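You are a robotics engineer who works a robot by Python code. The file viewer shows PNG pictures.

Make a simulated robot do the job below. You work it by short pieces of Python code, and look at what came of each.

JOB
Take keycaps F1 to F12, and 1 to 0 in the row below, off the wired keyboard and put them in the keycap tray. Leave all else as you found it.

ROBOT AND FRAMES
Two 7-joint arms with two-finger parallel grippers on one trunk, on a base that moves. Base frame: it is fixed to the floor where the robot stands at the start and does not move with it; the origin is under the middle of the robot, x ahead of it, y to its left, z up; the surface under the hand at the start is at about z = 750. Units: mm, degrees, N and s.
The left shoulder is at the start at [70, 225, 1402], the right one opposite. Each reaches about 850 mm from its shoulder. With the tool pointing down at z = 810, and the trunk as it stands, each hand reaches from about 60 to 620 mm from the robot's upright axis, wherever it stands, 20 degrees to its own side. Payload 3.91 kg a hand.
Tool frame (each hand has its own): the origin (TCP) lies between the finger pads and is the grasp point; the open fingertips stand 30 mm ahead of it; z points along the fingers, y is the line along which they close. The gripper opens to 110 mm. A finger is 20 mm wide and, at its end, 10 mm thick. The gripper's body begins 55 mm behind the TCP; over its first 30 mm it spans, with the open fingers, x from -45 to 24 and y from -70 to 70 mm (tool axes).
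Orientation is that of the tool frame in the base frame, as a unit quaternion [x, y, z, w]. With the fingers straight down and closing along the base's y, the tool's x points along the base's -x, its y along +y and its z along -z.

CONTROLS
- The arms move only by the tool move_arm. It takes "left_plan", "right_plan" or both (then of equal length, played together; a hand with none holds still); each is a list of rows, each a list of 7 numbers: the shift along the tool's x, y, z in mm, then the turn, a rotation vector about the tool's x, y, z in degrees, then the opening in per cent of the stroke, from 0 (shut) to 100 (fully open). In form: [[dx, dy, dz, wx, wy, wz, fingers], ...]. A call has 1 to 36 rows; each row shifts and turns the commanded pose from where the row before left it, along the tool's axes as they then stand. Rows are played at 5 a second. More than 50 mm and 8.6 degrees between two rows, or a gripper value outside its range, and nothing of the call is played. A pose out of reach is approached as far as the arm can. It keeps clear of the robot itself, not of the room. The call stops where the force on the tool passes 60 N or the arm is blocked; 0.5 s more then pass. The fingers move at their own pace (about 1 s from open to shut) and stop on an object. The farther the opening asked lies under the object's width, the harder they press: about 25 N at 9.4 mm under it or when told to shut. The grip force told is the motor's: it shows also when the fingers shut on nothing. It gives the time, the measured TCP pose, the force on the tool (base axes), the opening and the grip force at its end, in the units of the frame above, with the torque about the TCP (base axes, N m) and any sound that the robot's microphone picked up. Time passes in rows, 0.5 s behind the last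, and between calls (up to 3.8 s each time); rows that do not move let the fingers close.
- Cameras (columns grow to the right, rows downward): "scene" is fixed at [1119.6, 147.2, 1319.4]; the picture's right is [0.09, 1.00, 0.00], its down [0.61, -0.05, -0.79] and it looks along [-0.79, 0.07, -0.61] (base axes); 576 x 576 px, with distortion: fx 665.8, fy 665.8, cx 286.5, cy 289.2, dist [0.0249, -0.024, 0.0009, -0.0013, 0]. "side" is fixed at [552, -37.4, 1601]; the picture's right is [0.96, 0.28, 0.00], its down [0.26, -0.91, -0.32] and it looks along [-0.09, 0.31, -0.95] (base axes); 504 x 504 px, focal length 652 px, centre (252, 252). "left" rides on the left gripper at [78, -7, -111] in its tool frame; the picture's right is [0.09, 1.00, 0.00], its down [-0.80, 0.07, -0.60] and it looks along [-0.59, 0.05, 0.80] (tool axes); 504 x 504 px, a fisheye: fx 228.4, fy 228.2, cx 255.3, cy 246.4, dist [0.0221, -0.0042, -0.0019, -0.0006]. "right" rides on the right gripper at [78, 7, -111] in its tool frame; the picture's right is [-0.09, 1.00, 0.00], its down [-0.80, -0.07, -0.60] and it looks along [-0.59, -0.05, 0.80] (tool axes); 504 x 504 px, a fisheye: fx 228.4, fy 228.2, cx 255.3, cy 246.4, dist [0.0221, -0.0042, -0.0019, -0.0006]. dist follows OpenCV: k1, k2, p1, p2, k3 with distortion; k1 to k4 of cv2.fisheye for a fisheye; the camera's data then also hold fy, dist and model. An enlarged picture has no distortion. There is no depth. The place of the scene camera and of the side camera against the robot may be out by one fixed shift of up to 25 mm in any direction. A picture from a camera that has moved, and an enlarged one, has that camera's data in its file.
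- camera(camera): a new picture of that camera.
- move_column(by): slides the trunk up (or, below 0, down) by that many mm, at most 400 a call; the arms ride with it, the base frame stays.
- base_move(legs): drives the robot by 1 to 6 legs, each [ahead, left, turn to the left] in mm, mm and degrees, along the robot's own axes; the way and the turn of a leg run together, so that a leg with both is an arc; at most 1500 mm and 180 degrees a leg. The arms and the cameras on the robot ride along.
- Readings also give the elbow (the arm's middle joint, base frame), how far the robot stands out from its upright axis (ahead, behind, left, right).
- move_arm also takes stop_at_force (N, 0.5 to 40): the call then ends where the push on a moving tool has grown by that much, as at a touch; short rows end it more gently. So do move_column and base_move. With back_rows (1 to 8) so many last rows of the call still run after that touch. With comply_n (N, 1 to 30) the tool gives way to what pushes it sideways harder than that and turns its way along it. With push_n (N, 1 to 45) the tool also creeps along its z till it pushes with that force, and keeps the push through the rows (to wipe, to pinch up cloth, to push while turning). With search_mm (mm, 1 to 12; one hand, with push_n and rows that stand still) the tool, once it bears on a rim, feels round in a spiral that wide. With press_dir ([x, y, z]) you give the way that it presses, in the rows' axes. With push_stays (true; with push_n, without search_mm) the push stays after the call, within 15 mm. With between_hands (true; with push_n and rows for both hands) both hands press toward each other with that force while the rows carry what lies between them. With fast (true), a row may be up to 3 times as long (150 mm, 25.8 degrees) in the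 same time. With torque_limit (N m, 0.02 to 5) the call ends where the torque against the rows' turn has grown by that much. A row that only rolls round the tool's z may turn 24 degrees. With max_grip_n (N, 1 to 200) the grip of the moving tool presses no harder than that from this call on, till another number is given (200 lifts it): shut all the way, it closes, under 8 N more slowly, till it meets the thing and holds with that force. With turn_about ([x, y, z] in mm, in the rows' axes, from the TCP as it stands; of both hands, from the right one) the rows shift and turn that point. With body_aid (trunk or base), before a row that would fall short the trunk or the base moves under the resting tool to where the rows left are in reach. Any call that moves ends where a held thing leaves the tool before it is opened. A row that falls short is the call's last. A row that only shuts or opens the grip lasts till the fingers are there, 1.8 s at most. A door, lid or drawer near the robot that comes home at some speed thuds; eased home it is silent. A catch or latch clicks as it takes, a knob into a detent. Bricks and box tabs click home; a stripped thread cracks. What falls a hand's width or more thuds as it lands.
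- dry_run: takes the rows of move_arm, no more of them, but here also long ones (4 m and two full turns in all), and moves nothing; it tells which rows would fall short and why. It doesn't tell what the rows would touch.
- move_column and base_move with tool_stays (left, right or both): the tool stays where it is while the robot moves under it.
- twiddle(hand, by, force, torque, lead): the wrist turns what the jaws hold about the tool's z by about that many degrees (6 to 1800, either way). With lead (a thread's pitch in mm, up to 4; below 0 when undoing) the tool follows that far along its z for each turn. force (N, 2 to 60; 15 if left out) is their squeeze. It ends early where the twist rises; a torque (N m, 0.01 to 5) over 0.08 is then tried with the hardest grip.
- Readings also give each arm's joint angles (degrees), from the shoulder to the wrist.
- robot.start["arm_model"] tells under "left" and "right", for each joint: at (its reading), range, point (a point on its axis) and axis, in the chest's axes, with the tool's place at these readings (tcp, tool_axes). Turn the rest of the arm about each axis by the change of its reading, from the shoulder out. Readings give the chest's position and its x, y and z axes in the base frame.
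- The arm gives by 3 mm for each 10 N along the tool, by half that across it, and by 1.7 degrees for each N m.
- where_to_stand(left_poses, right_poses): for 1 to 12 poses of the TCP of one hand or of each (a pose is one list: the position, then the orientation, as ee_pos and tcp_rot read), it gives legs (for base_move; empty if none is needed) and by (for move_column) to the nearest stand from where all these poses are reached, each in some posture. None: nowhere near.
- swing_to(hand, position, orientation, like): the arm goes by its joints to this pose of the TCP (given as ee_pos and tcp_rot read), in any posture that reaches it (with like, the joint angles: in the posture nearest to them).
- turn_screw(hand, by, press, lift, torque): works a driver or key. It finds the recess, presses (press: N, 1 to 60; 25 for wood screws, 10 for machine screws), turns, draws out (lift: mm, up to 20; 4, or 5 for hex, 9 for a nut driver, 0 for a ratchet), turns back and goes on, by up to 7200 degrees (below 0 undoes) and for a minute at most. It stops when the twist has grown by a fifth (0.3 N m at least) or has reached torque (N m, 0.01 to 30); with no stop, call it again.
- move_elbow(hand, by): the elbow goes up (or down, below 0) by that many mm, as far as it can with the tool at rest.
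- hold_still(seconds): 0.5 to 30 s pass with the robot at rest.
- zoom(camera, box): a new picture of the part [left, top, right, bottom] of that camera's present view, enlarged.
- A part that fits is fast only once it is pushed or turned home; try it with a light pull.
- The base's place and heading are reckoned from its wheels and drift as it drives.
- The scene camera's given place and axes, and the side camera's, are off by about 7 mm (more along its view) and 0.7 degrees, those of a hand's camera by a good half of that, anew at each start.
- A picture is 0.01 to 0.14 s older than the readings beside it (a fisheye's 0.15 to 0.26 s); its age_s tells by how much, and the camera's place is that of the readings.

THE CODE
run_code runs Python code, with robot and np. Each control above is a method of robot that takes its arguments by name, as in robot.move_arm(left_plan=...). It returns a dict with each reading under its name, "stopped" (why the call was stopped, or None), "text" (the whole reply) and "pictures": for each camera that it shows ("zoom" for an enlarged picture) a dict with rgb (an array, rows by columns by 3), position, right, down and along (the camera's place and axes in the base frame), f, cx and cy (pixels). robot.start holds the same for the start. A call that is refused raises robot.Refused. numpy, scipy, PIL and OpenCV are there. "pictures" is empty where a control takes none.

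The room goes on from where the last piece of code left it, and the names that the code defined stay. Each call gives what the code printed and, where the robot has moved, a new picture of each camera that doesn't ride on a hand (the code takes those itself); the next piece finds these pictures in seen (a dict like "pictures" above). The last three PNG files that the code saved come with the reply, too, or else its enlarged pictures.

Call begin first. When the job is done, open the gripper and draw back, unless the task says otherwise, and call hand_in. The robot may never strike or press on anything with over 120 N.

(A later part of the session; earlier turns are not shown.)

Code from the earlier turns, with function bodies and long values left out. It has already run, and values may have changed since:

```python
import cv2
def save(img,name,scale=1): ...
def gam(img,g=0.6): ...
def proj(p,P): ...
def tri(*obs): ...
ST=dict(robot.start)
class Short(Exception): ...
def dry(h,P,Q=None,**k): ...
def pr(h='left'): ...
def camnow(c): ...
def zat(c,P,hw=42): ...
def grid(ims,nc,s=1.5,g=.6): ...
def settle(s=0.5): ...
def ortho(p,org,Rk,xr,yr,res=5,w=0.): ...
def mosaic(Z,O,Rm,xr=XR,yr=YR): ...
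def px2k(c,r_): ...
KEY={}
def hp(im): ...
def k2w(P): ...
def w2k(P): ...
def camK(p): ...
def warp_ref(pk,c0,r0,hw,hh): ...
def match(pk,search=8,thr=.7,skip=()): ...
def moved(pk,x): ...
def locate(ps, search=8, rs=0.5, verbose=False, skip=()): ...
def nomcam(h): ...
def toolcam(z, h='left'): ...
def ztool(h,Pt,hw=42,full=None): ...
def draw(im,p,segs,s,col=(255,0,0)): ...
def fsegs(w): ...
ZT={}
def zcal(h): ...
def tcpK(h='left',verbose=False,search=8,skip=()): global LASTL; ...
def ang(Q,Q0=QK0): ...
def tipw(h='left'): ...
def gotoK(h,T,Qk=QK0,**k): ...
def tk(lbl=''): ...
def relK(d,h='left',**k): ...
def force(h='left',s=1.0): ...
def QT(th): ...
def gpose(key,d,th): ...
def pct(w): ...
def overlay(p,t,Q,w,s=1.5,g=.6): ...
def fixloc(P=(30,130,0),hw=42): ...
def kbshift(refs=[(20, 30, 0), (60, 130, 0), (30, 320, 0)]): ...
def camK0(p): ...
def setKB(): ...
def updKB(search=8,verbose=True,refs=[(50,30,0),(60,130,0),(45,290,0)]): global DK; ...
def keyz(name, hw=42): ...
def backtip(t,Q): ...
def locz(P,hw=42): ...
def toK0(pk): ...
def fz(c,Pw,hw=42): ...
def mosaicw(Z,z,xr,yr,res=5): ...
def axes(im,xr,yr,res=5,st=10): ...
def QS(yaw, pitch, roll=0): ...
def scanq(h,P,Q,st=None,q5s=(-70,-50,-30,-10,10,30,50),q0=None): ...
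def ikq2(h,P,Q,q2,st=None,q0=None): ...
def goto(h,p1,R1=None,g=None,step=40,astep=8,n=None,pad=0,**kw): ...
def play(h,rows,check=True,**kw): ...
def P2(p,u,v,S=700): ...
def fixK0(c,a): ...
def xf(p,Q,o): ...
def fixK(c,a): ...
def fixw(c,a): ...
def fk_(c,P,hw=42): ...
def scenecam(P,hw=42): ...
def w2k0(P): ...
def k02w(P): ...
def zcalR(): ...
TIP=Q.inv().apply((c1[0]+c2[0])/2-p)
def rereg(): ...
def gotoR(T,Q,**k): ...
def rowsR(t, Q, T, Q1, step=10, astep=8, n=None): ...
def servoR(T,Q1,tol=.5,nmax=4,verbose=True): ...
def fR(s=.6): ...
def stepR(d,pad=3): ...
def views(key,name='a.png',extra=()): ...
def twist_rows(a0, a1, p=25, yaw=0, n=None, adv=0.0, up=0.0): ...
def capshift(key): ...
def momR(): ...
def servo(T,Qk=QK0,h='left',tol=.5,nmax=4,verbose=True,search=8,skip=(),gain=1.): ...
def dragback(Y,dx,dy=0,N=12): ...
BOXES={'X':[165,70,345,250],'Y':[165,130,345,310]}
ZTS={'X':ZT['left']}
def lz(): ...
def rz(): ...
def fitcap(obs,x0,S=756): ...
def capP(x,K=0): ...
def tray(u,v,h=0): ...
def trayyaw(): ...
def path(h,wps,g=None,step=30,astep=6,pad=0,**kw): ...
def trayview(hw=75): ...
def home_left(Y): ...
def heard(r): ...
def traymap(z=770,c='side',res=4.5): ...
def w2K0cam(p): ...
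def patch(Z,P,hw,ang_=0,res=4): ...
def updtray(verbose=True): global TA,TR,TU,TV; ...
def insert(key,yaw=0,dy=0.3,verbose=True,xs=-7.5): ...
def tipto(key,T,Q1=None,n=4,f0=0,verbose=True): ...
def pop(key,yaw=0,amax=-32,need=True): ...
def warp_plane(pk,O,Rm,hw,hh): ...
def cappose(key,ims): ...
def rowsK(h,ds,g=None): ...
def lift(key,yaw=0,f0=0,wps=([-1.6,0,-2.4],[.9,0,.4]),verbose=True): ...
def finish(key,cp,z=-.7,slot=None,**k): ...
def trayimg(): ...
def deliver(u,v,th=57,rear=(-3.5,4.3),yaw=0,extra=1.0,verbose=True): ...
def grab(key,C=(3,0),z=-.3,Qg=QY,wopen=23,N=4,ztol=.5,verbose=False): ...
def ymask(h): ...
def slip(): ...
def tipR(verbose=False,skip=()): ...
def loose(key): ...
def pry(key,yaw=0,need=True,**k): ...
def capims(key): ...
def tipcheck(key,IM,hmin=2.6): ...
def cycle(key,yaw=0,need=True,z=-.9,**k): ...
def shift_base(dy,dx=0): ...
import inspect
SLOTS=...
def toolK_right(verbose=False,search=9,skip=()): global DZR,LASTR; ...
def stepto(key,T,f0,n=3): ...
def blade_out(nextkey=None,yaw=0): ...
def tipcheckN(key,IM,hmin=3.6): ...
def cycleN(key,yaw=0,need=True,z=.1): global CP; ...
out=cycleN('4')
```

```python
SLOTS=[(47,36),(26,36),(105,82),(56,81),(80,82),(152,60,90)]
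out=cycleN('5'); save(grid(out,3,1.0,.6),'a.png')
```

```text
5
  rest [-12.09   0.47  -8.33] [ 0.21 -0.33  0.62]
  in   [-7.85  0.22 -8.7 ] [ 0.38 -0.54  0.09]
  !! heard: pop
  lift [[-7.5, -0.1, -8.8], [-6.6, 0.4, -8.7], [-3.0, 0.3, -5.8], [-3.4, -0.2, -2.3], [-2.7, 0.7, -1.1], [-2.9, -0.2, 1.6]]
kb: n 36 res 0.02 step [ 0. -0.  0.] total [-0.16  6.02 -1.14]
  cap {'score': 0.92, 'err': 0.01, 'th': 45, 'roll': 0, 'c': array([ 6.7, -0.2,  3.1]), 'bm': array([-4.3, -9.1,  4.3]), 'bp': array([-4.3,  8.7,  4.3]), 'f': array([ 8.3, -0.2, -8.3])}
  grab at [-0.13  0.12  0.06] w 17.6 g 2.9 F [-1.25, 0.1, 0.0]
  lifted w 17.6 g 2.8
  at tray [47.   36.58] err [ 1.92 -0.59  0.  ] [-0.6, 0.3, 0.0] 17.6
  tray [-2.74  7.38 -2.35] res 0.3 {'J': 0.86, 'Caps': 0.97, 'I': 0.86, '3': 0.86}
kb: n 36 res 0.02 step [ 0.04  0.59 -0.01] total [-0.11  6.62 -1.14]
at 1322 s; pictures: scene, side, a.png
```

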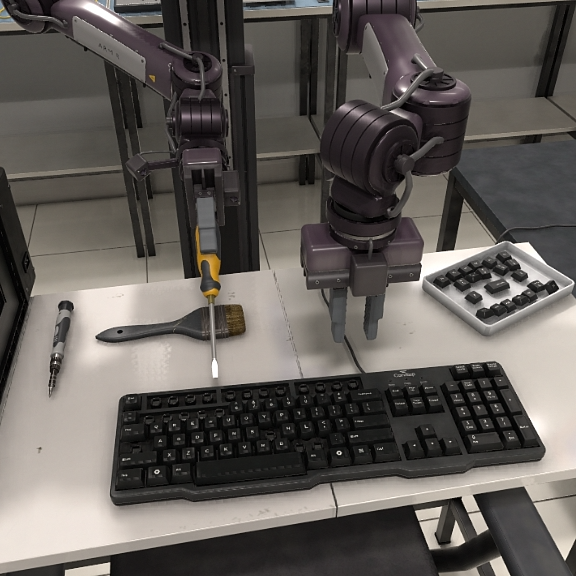

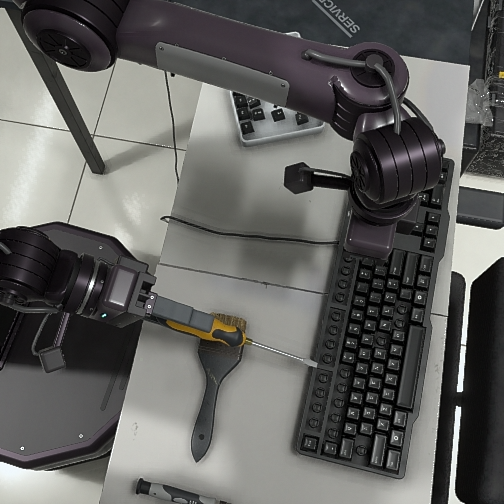

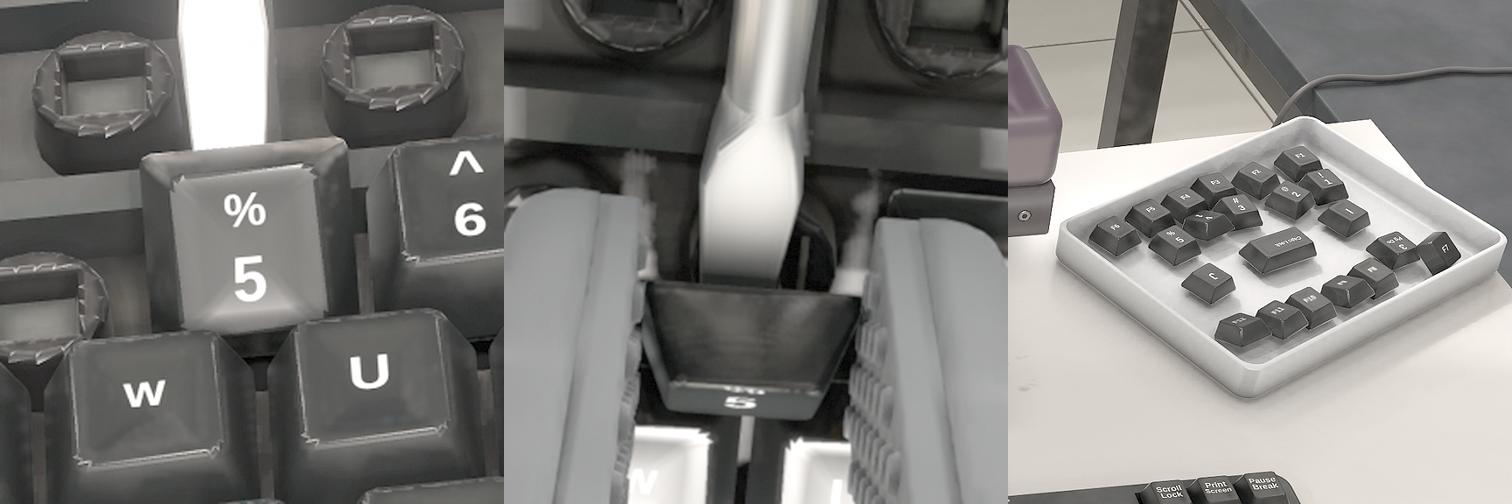

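```python
SLOTS[0]=(26.5,37)
out=cycleN('6'); save(grid(out,3,1.0,.6),'a.png')
```

```text
6
  rest [-11.88   0.14  -8.3 ] [-0.11  0.45  0.89]
  in   [-7.6   0.02 -8.87] [ 0.29 -0.29  0.48]
  !! heard: pop
  lift [[-8.1, 0.2, -8.7], [-6.8, 0.6, -9.1], [-2.6, 0.2, -6.0], [-3.7, 0.5, -2.8], [-2.5, 0.5, -0.5], [-2.0, -0.7, 1.1]]
kb: n 35 res 0.02 step [-0.01  0.01 -0.01] total [-0.12  6.62 -1.15]
  cap {'score': 0.96, 'err': 0.07, 'th': 48, 'roll': 0, 'c': array([6.9, 0.2, 3.2]), 'bm': array([-4.1, -8.7,  4.9]), 'bp': array([-4.1,  9.1,  4.9]), 'f': array([ 7.8,  0.2, -8.3])}
  grab at [ 1.08 -0.12  0.39] w 17.4 g 3.6 F [-1.25, 0.83, 0.54]
  lifted w 17.4 g 3.9
  at tray [26.5  39.27] err [-0.6  -0.93  1.2 ] [-0.5, -0.1, 0.3] 17.4
  tray [-1.82  5.18 -2.31] res 0.8 {'J': 0.86, 'Caps': 0.97, 'I': 0.86, '3': 0.86}
kb: n 35 res 0.02 step [ 0.06 -0.01  0.01] total [-0.06  6.61 -1.14]
at 1371 s; pictures: scene, side, a.png
```

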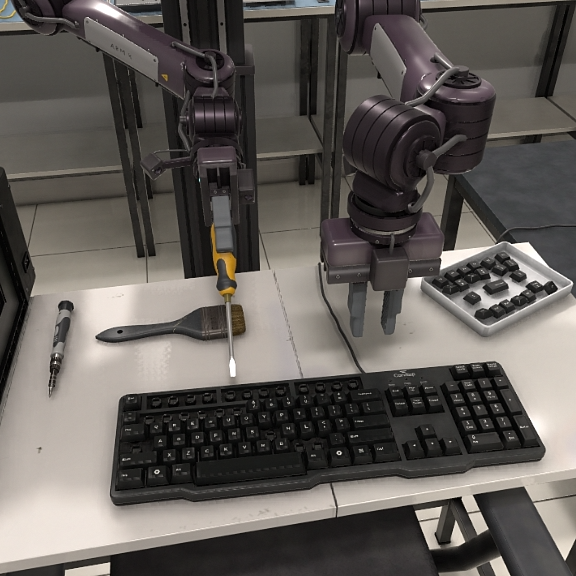

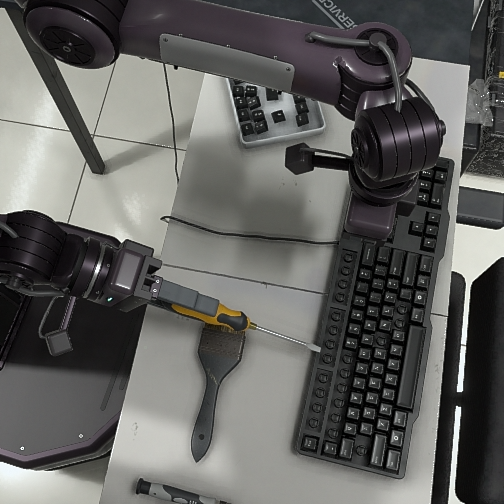

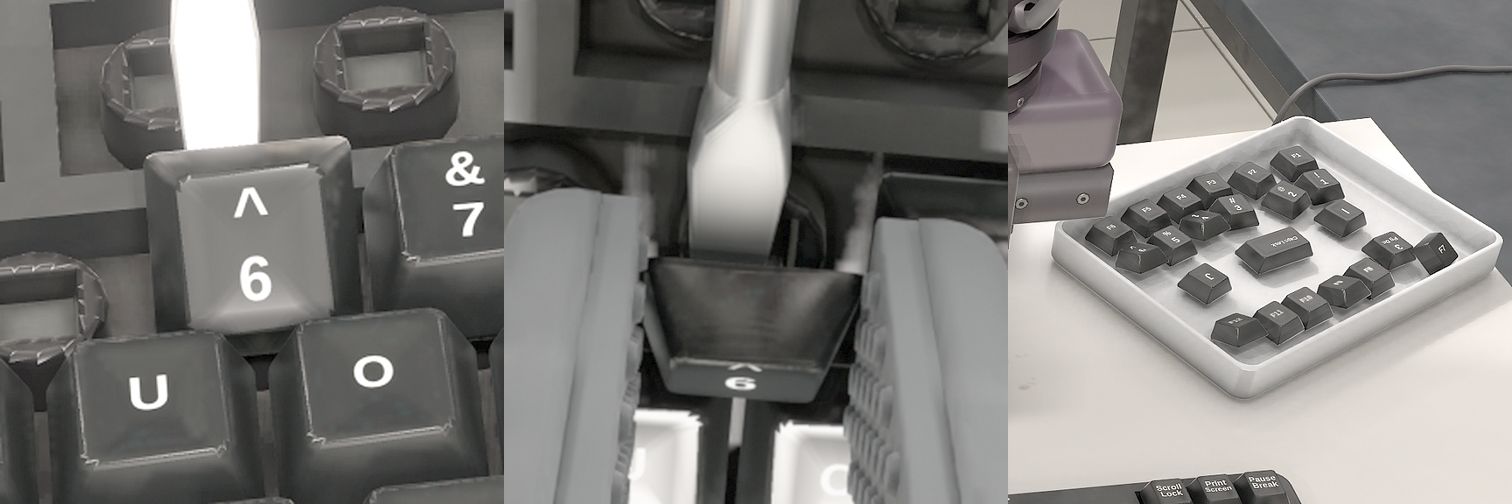

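```python
out=cycleN('7'); save(grid(out,3,1.0,.6),'a.png')
```

```text
7
  rest [-11.97   0.14  -8.32] [-0.1   0.22  1.08]
  in   [-7.73  0.03 -8.8 ] [ 0.41 -0.15  1.6 ]
  !! heard: pop
  lift [[-8.0, 0.0, -8.8], [-6.5, -0.2, -9.3], [-4.4, -0.2, -4.8], [-2.2, 0.1, -2.5], [-2.5, -0.3, -0.3], [-2.5, 1.2, 1.0]]
kb: n 34 res 0.02 step [ 0. -0.  0.] total [-0.06  6.61 -1.14]
  cap {'score': 0.95, 'err': 0.1, 'th': 45, 'roll': 0, 'c': array([6.7, 0.5, 3.1]), 'bm': array([-4.3, -8.4,  4.2]), 'bp': array([-4.3,  9.4,  4.2]), 'f': array([ 8.3,  0.5, -8.4])}
  grab at [0.19 0.13 0.2 ] w 17.7 g 3.4 F [-1.45, -0.32, -0.05]
  lifted w 17.7 g 4.0
  at tray [105.   82.9] err [-0.92 -1.62  0.5 ] [0.4, -1.2, -0.4] 17.7
  tray [-1.9   5.1  -2.34] res 0.7 {'J': 0.85, 'Caps': 0.97, 'I': 0.85, '3': 0.88}
kb: n 34 res 0.02 step [ 0.42 -0.04  0.05] total [ 0.36  6.56 -1.08]
at 1419 s; pictures: scene, side, a.png
```

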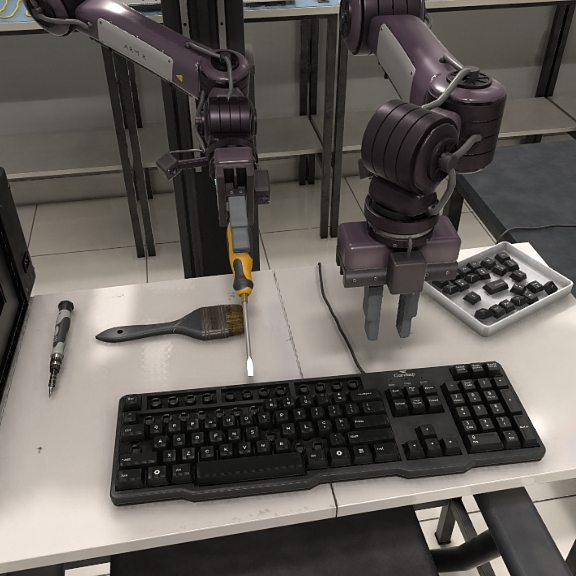

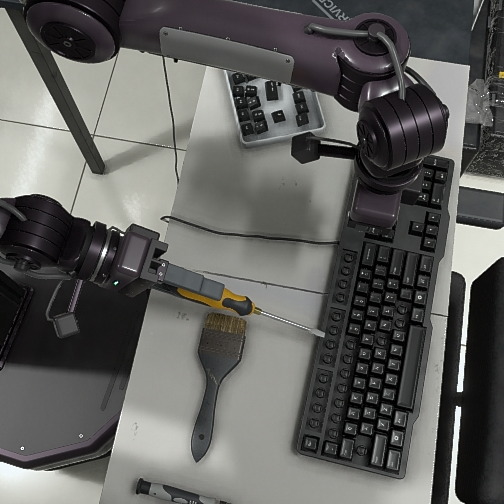

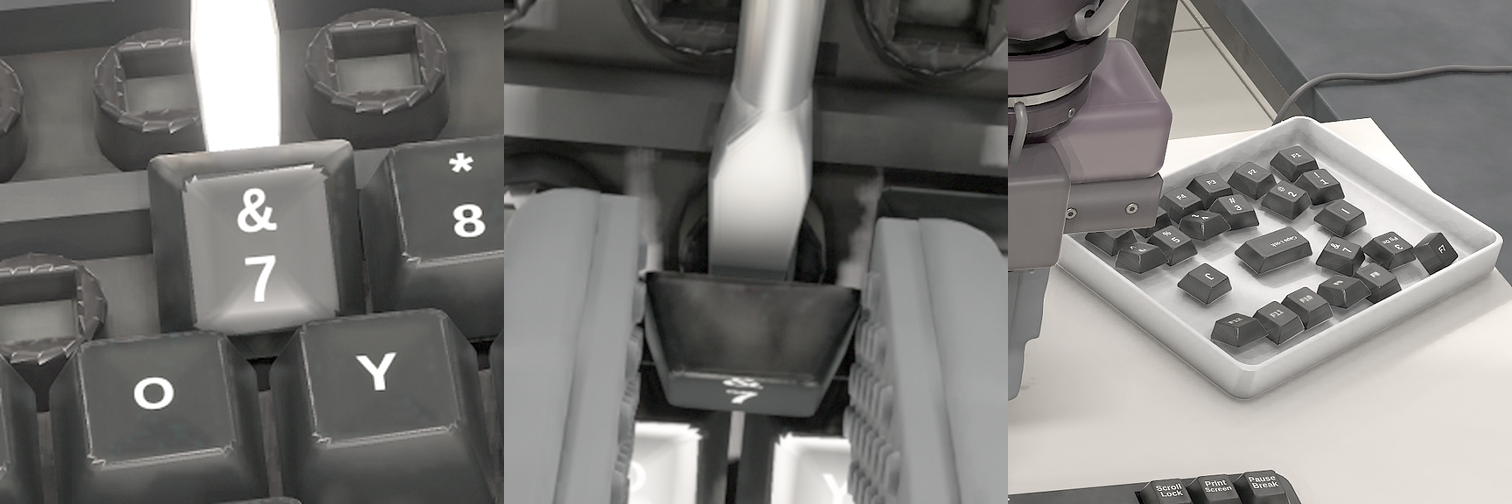

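```python
SLOTS[0]=(55,80)
out=cycleN('8'); save(grid(out,3,1.0,.6),'a.png')
```

```text
8
  rest [-11.46  -0.57  -8.27] [-0.16  0.13  0.66]
  in   [-7.41  0.73 -8.96] [-0.11  0.24  1.69]
  !! heard: pop
  lift [[-7.2, 0.7, -9.1], [-6.3, 0.4, -9.3], [-4.4, 0.4, -6.1], [-2.8, -0.1, -2.4], [-2.3, -0.5, -0.2], [-2.4, 0.4, 0.9]]
kb: n 33 res 0.02 step [-0.02 -0.   -0.  ] total [ 0.34  6.56 -1.08]
  cap {'score': 0.95, 'err': 0.05, 'th': 48, 'roll': 0, 'c': array([6.8, 0.2, 3.1]), 'bm': array([-4.2, -8.7,  4.8]), 'bp': array([-4.2,  9.1,  4.8]), 'f': array([ 7.7,  0.2, -8.4])}
  grab at [-0.23  0.8  -0.25] w 17.2 g 5.1 F [-0.02, -0.67, 0.0]
  lifted w 17.2 g 5.4
  at tray [55.   81.06] err [ 0.63 -0.59  0.3 ] [0.1, -0.5, 0.1] 17.2
  tray [-1.9   5.08 -2.31] res 0.7 {'J': 0.86, 'Caps': 0.95, 'I': 0.86, '3': 0.87}
kb: n 33 res 0.02 step [ 0.16  0.85 -0.01] total [ 0.52  7.41 -1.1 ]
at 1471 s; pictures: scene, side, a.png
```

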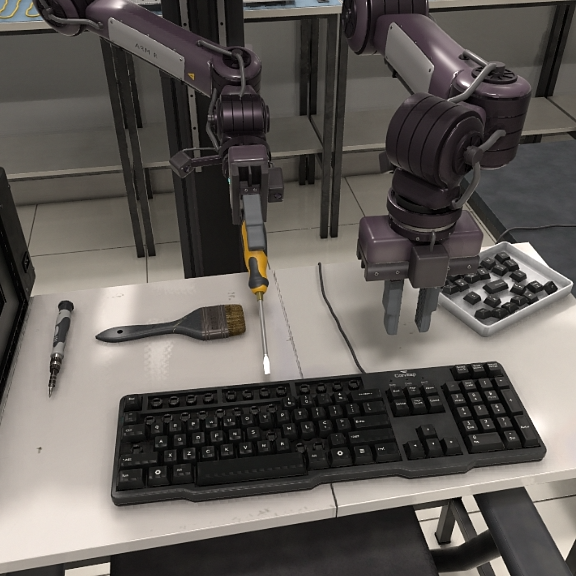

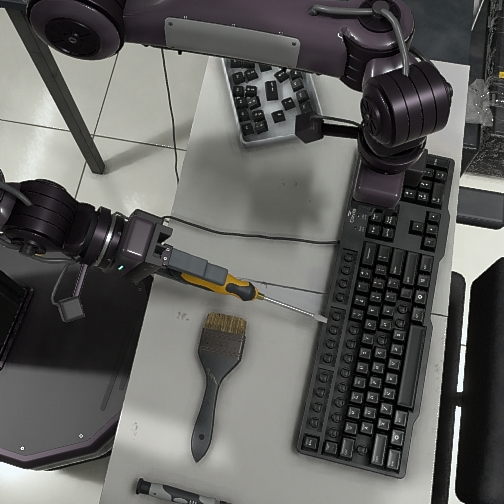

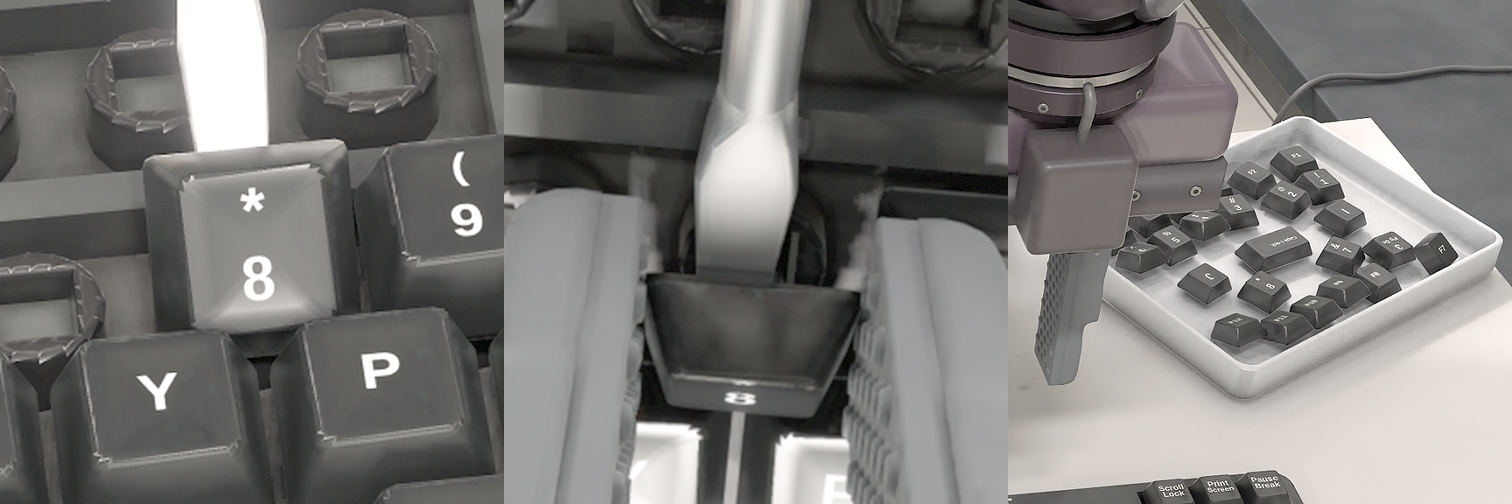

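```python
home_left(110)
save(traymap(760),'a.png')
shift_base(33,dx=-2)
home_left(300)
```

```text
[58.1, 120.0, -0.4]
rereg -0.06 [-0.69  0.61  0.  ]
rereg 0.04 [0.95 0.14 0.  ]
 tip [ 10.01 205.05  58.9 ] ang [ 0.02  0.26 89.78] | read [ 10.   205.04  58.7 ] n 18 F [0.4, 0.4, 0.3] t 1479.5
kb: n 33 res 0.02 step [0.01 0.   0.  ] total [ 0.53  7.41 -1.1 ]
  tray [-1.89  5.07 -2.27] res 0.7 {'J': 0.86, 'Caps': 0.95, 'I': 0.86, '3': 0.87}
  left [31.6, -3.0, -11.2, 55.2, -48.0, -85.5, 61.3] elbow [303.3, 321.7, 1097.6]
  right [-17.5, -2.8, -58.1, 85.2, 55.4, -4.5, -89.5] elbow [48.1, -73.7, 1053.3]
at 1481 s; pictures: scene, side, a.png
```

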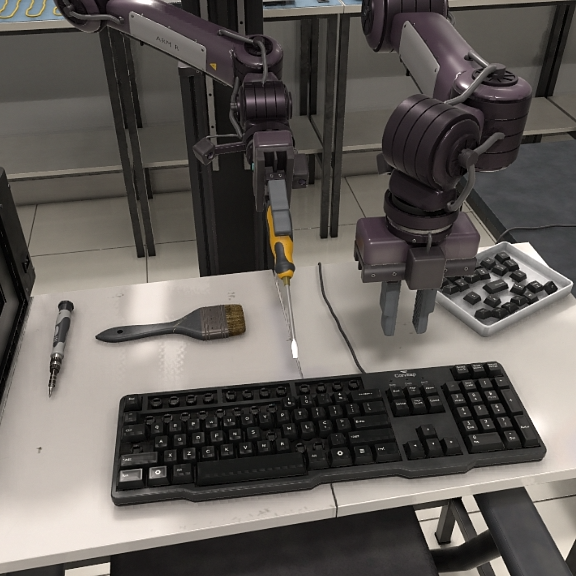

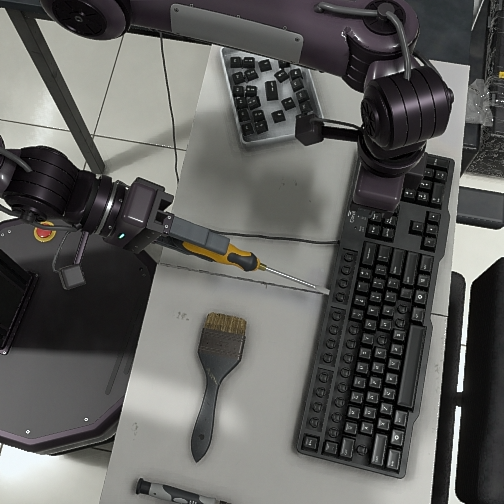

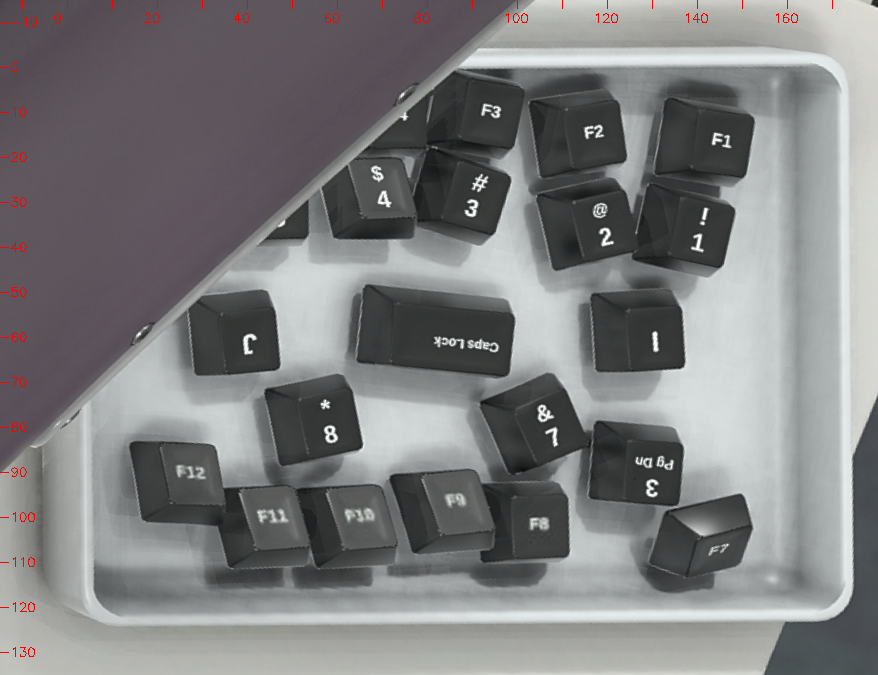

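```python
SLOTS[0]=(78,81)
out=cycleN('9'); save(grid(out,3,1.0,.6),'a.png')
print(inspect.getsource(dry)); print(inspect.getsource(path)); print(trayyaw())
```

```text
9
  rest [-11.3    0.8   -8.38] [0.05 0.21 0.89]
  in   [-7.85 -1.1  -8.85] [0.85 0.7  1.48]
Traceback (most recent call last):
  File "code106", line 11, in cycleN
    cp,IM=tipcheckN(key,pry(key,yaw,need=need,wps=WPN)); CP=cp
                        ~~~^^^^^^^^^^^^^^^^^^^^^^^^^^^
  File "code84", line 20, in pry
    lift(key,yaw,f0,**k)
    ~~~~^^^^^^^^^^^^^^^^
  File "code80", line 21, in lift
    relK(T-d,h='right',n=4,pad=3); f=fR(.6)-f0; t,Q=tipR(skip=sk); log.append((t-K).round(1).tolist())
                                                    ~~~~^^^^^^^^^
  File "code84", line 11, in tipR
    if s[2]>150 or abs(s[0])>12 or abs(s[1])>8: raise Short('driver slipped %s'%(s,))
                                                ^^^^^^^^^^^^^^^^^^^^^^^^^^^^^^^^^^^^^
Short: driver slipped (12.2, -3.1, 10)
at 1503 s; pictures: scene, side, 3109_zoom.png, 3112_zoom.png, 3113_zoom.png
```

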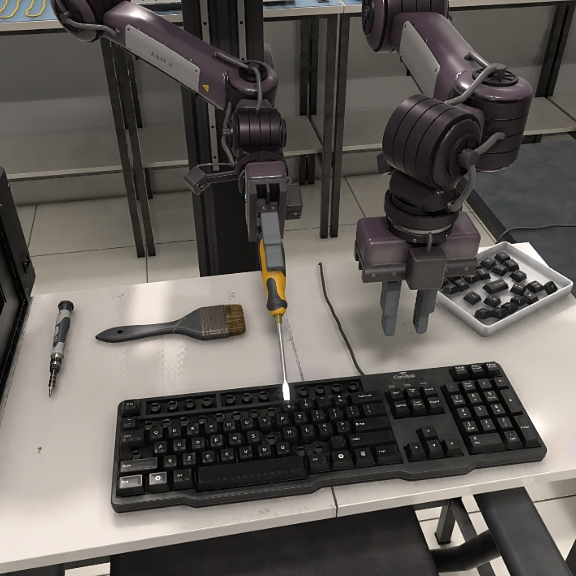

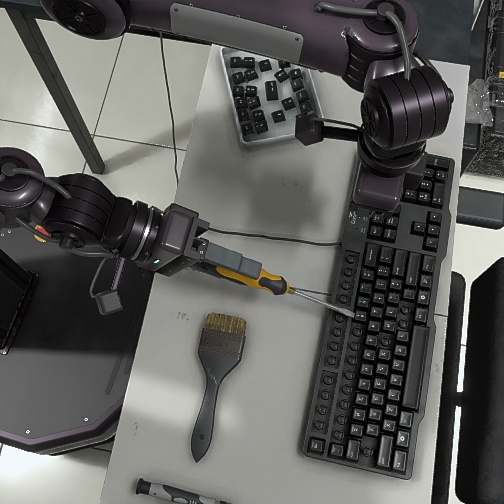

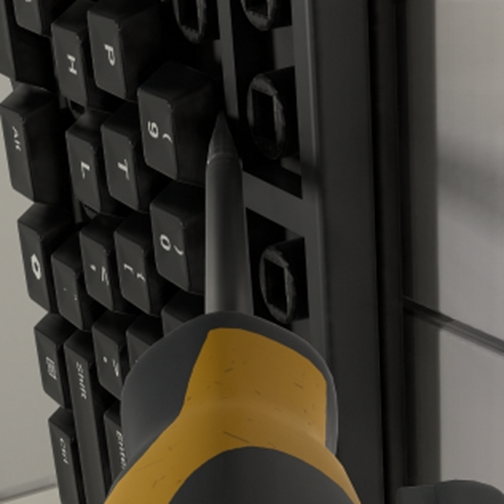

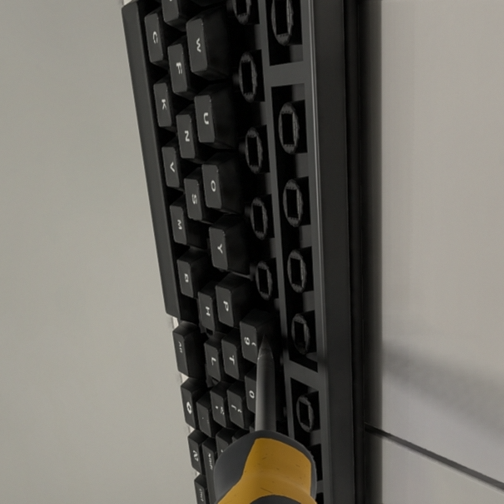

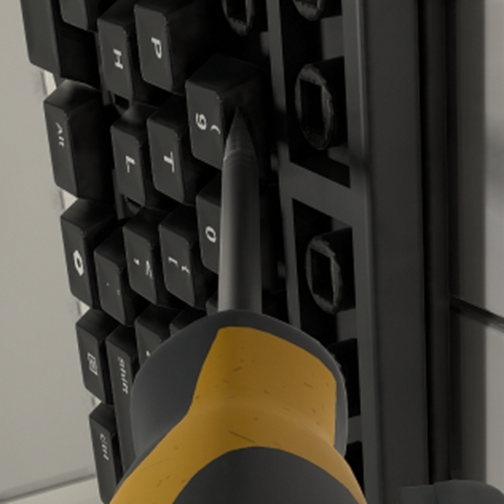

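```python
print(fR(.6))
blade_out()
updKB(16); updKB()
print(slip(), ST['right_gripper_width'], capshift('9'))
views('9')
```

```text
[-1.41  0.39 -0.64]
kb: n 33 res 0.02 step [ 7.54 -1.5   1.  ] total [ 8.04  5.77 -0.1 ]
kb: n 33 res 0.02 step [ 0.   -0.    0.01] total [ 8.04  5.77 -0.09]
(12.0, -3.0, 7) 29.8 (array([-0.02, -0.02,  0.01]), 0.01)
at 1505 s; pictures: scene, side, a.png
```

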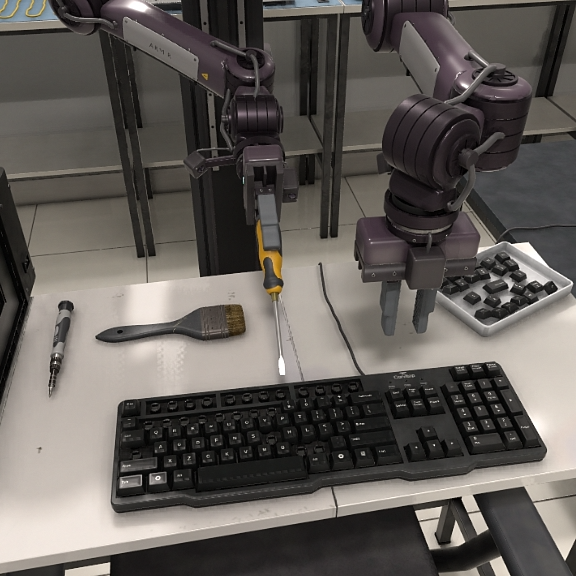

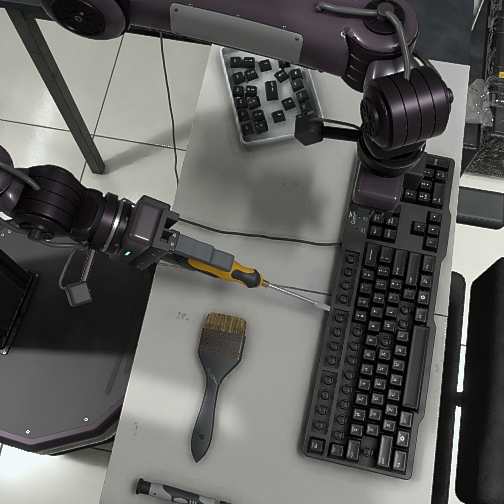

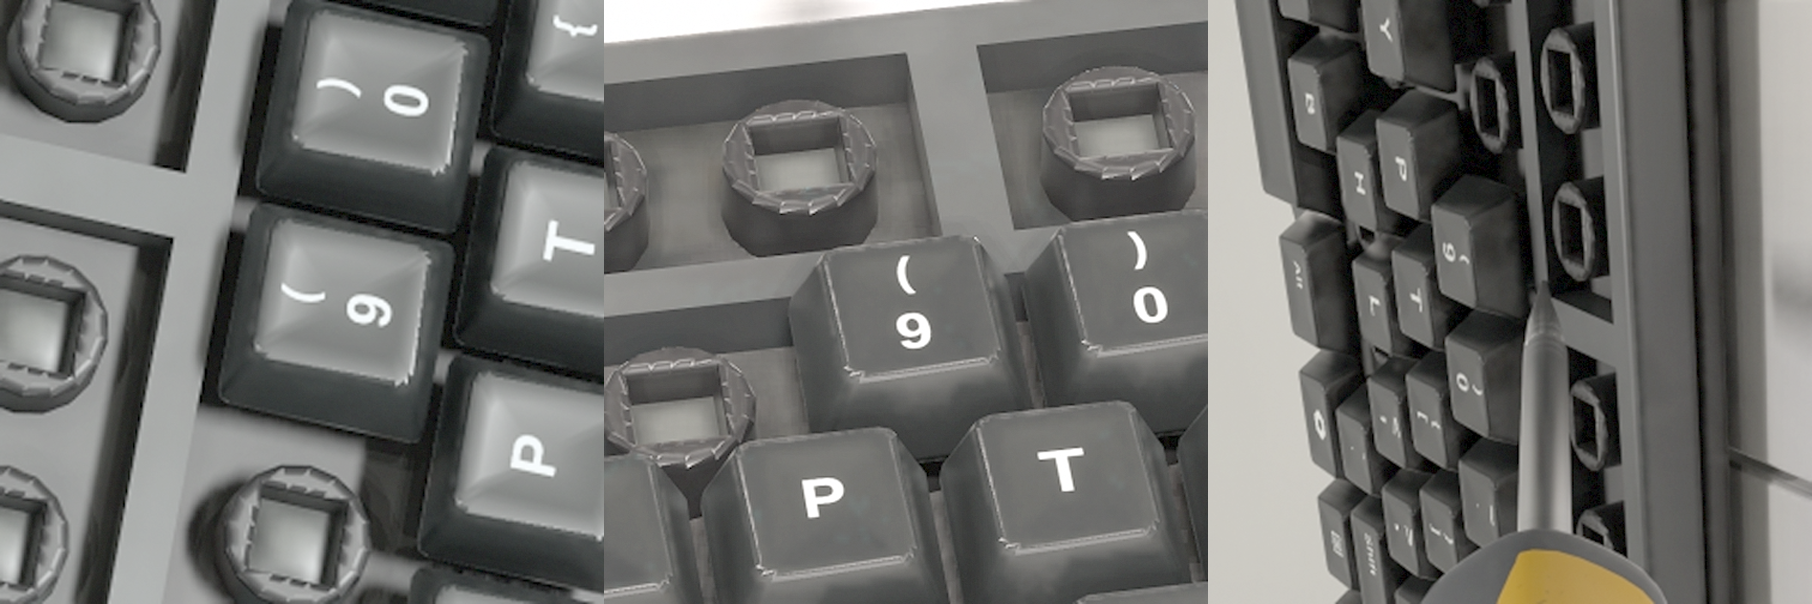

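```python
relK([-50,-60,25],h='right',pad=1)
BOX=BOXES['X'];ZT['left']=ZTS['X']
dragback(225,-9.5)
BOX=BOXES['Y'];ZT['left']=ZTS['Y']
home_left(300); updKB()
```

```text
Traceback (most recent call last):
  File "code117", line 1, in <module>
    relK([-50,-60,25],h='right',pad=1)
    ~~~~^^^^^^^^^^^^^^^^^^^^^^^^^^^^^^
  File "code28", line 2, in relK
    def relK(d,h='left',**k): return rel(h,KB['R'].apply(d),**k)
                                     ~~~^^^^^^^^^^^^^^^^^^^^^^^^
  File "code19", line 6, in rel
    return chk(upd(robot.move_arm(**{h+'_plan':[[*map(float,dd),0,0,0,float(g)]]*n+[[0,0,0,0,0,0,float(g)]]*pad},**k)))
                   ~~~~~~~~~~~~~~^^^^^^^^^^^^^^^^^^^^^^^^^^^^^^^^^^^^^^^^^^^^^^^^^^^^^^^^^^^^^^^^^^^^^^^^^^^^^^^^^^^^
Refused: row 1 steps farther than a row can; nothing moved
at 1505 s; pictures: scene, side
```

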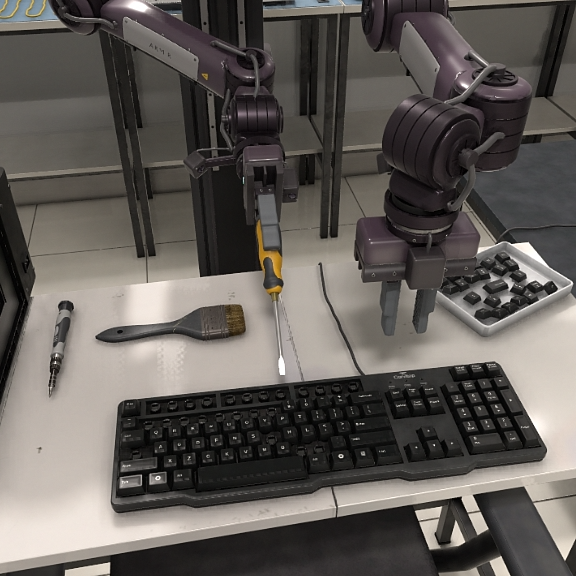

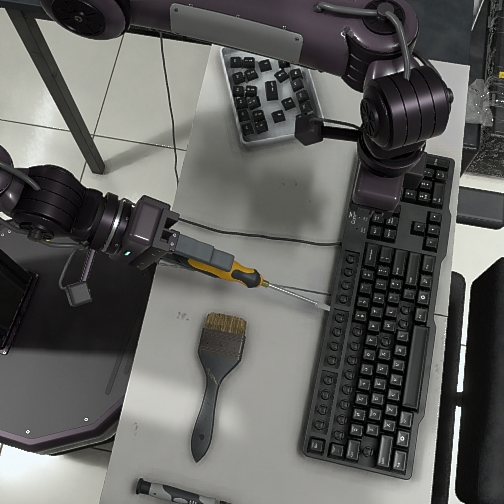

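```python
relK([-35,-60,20],h='right',n=5,pad=1)
BOX=BOXES['X'];ZT['left']=ZTS['X']
try:
    dragback(225,-9.5)
finally:
    BOX=BOXES['Y'];ZT['left']=ZTS['Y']
home_left(300); updKB()
```

```text
press [-2.43  0.99  7.84] [-20.78 224.67  -8.58]
drag [ 3.81 -0.44  4.54]
kb: n 33 res 0.02 step [-3.37 -1.05  1.16] total [4.67 4.73 1.07]
kb: n 33 res 0.02 step [0. 0. 0.] total [4.68 4.73 1.07]
at 1524 s; pictures: scene, side, 3154_zoom.png, 3155_zoom.png, 3156_zoom.png
```

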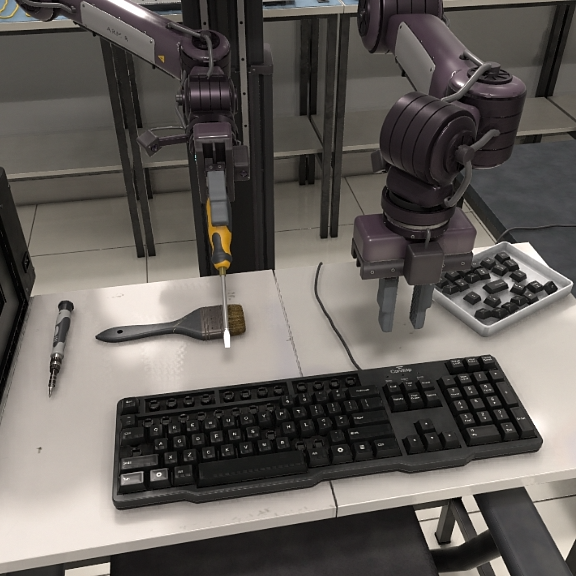

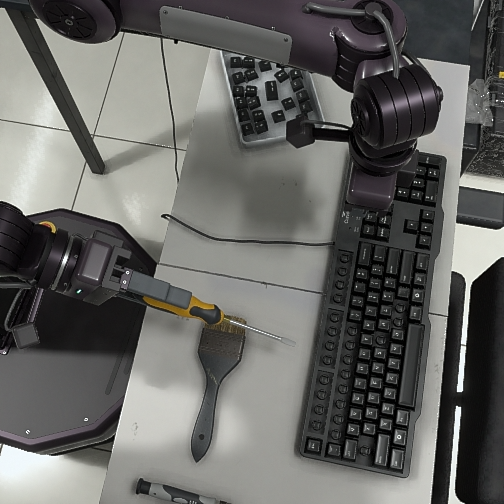

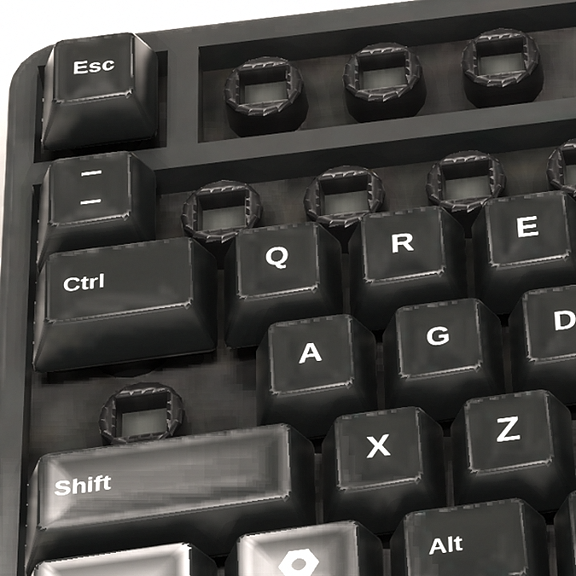

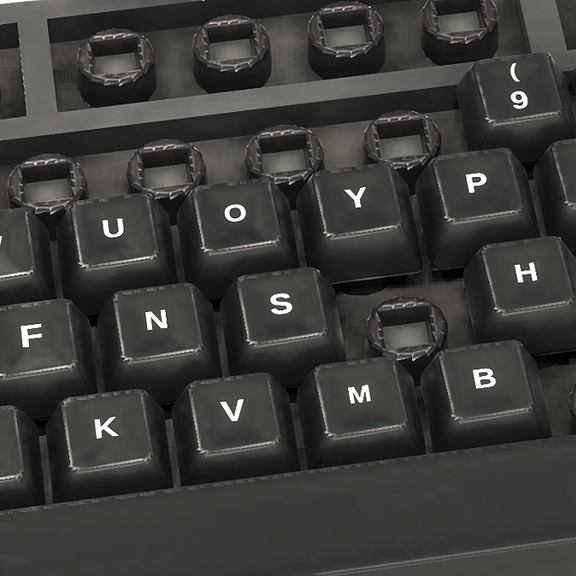

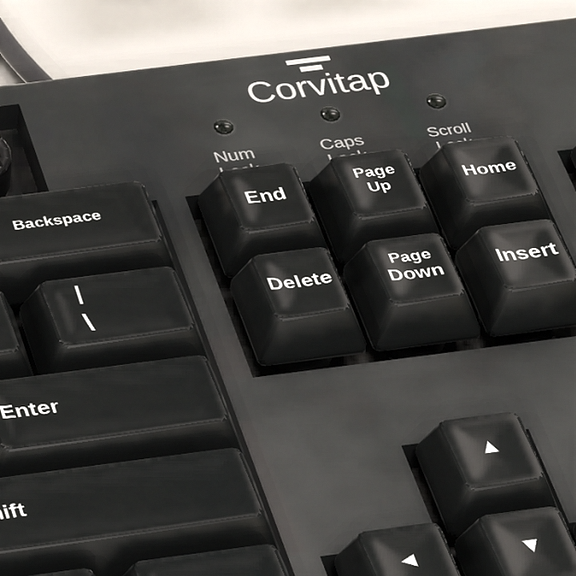

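```python
def tipR(verbose=False,skip=()):
    p,Q=toolK_right(verbose,skip=skip); s=slip()
    if s[2]>150 or abs(s[0]-SL0[0])>9 or abs(s[1]-SL0[1])>6: raise Short('driver slipped %s'%(s,))
    return p+Q.apply(TIP+[0,.24*s[0],0]),Q
SL0=(12,-3)
print(TIP,slip())
K=KEY['9']
t,Q=servoR(K+[-17,0,0],QS(0,25),tol=1.)
def tipmarks(t,Q,half=9):
    out=[];pks=[]
    for c in('side','scene'):
        pk=fk_(c,t,half); im=gam(pk['rgb'],.8).copy(); s=900/im.shape[0]; im=cv2.resize(im,None,fx=s,fy=s,interpolation=cv2.INTER_CUBIC)
        for d in(-3.1,0,3.1):
            u,v=(proj(pk,t+Q.apply([d,0,0]))[0]+.5)*s-.5; cv2.circle(im,(int(u),int(v)),4,(255,0,0),-1); print(c,d,round(u),round(v))
        out.append(im);pks.append((pk,s))
    return np.hstack(out),pks
im,pks=tipmarks(t,Q); save(im,'a.png')
```

```text
[ -0.78  -0.58 187.36] (11.9, -3.0, 13)
  blade [-43.9  114.88  23.5 ] ang [-0.13 -0.05 -2.04]
  blade [  9.3  171.57   2.2 ] ang [ 0.25  0.13 -0.13]
  blade [  7.81 171.34  -0.62] ang [ 0.26  0.1  -0.11]
side -3.1 462 384
side 0 451 449
side 3.1 440 514
scene -3.1 515 442
scene 0 448 450
scene 3.1 381 459
at 1527 s; pictures: scene, side, a.png
```

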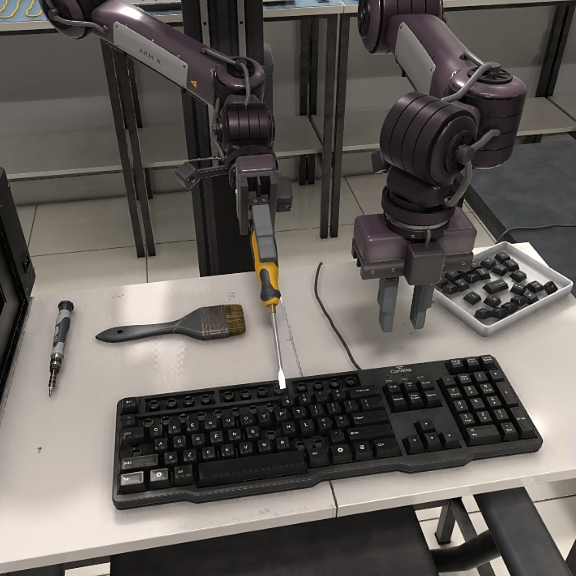

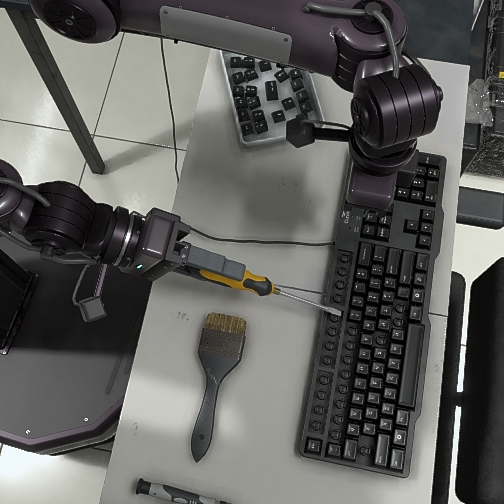

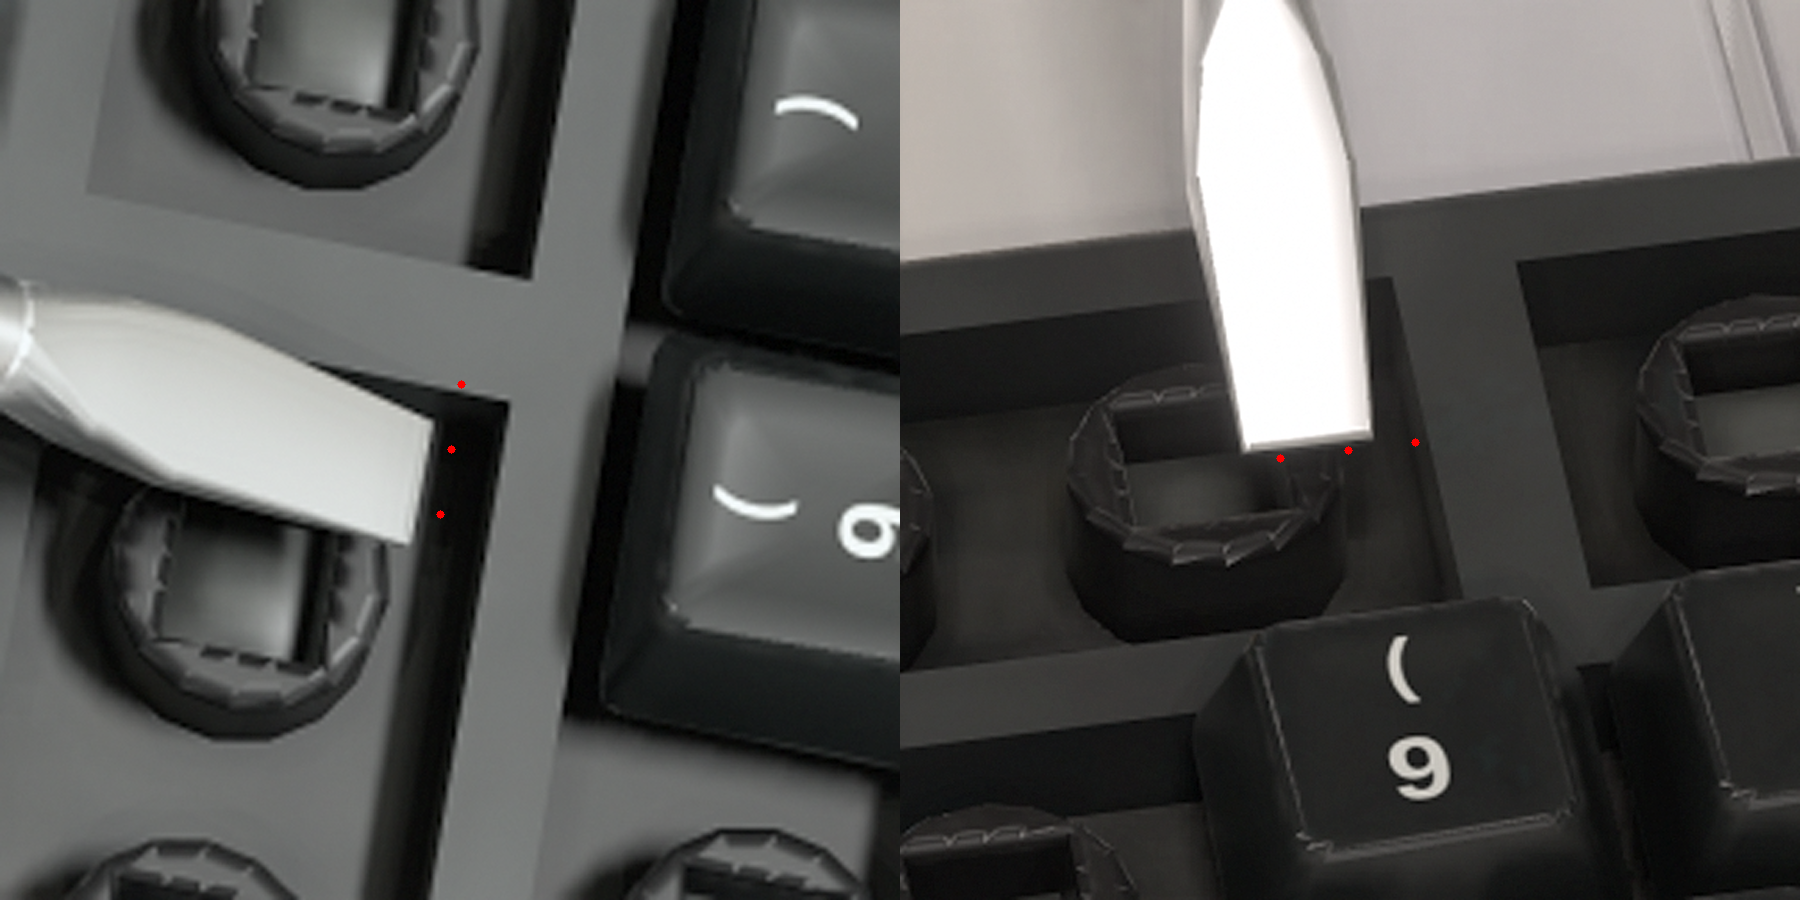

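```python
def tp(i,u,v): pk,s=pks[i]; return (pk,(u+.5)/s-.5,(v+.5)/s-.5)
A,ea=tri(tp(0,434,423),tp(1,472,435)); B,eb=tri(tp(0,408,545),tp(1,345,447))
print(A,ea,B,eb,np.linalg.norm(A-B))
c=(A+B)/2; d=Q.inv().apply(c-t); print('offset in tool',d,'edge dir in tool',Q.inv().apply(B-A)/np.linalg.norm(B-A))
TIP_OLD=TIP.copy(); TIP=TIP+d; print(TIP)
t,Q=tipR(); im,pks=tipmarks(t,Q); save(im,'a.png')
```

```text
[  6.83 172.55  -0.87] [0.0988648545402225, 0.09886485454021254] [  6.57 166.72  -0.95] [0.11693469806930903, 0.11693469806929713] 5.833119222302369
offset in tool [ 1.71  0.72 -0.89] edge dir in tool [ 1.    0.02 -0.04]
[  0.93   0.14 186.47]
side -3.1 462 385
side 0 452 450
side 3.1 441 515
scene -3.1 516 443
scene 0 449 451
scene 3.1 382 460
at 1527 s; pictures: a.png
```

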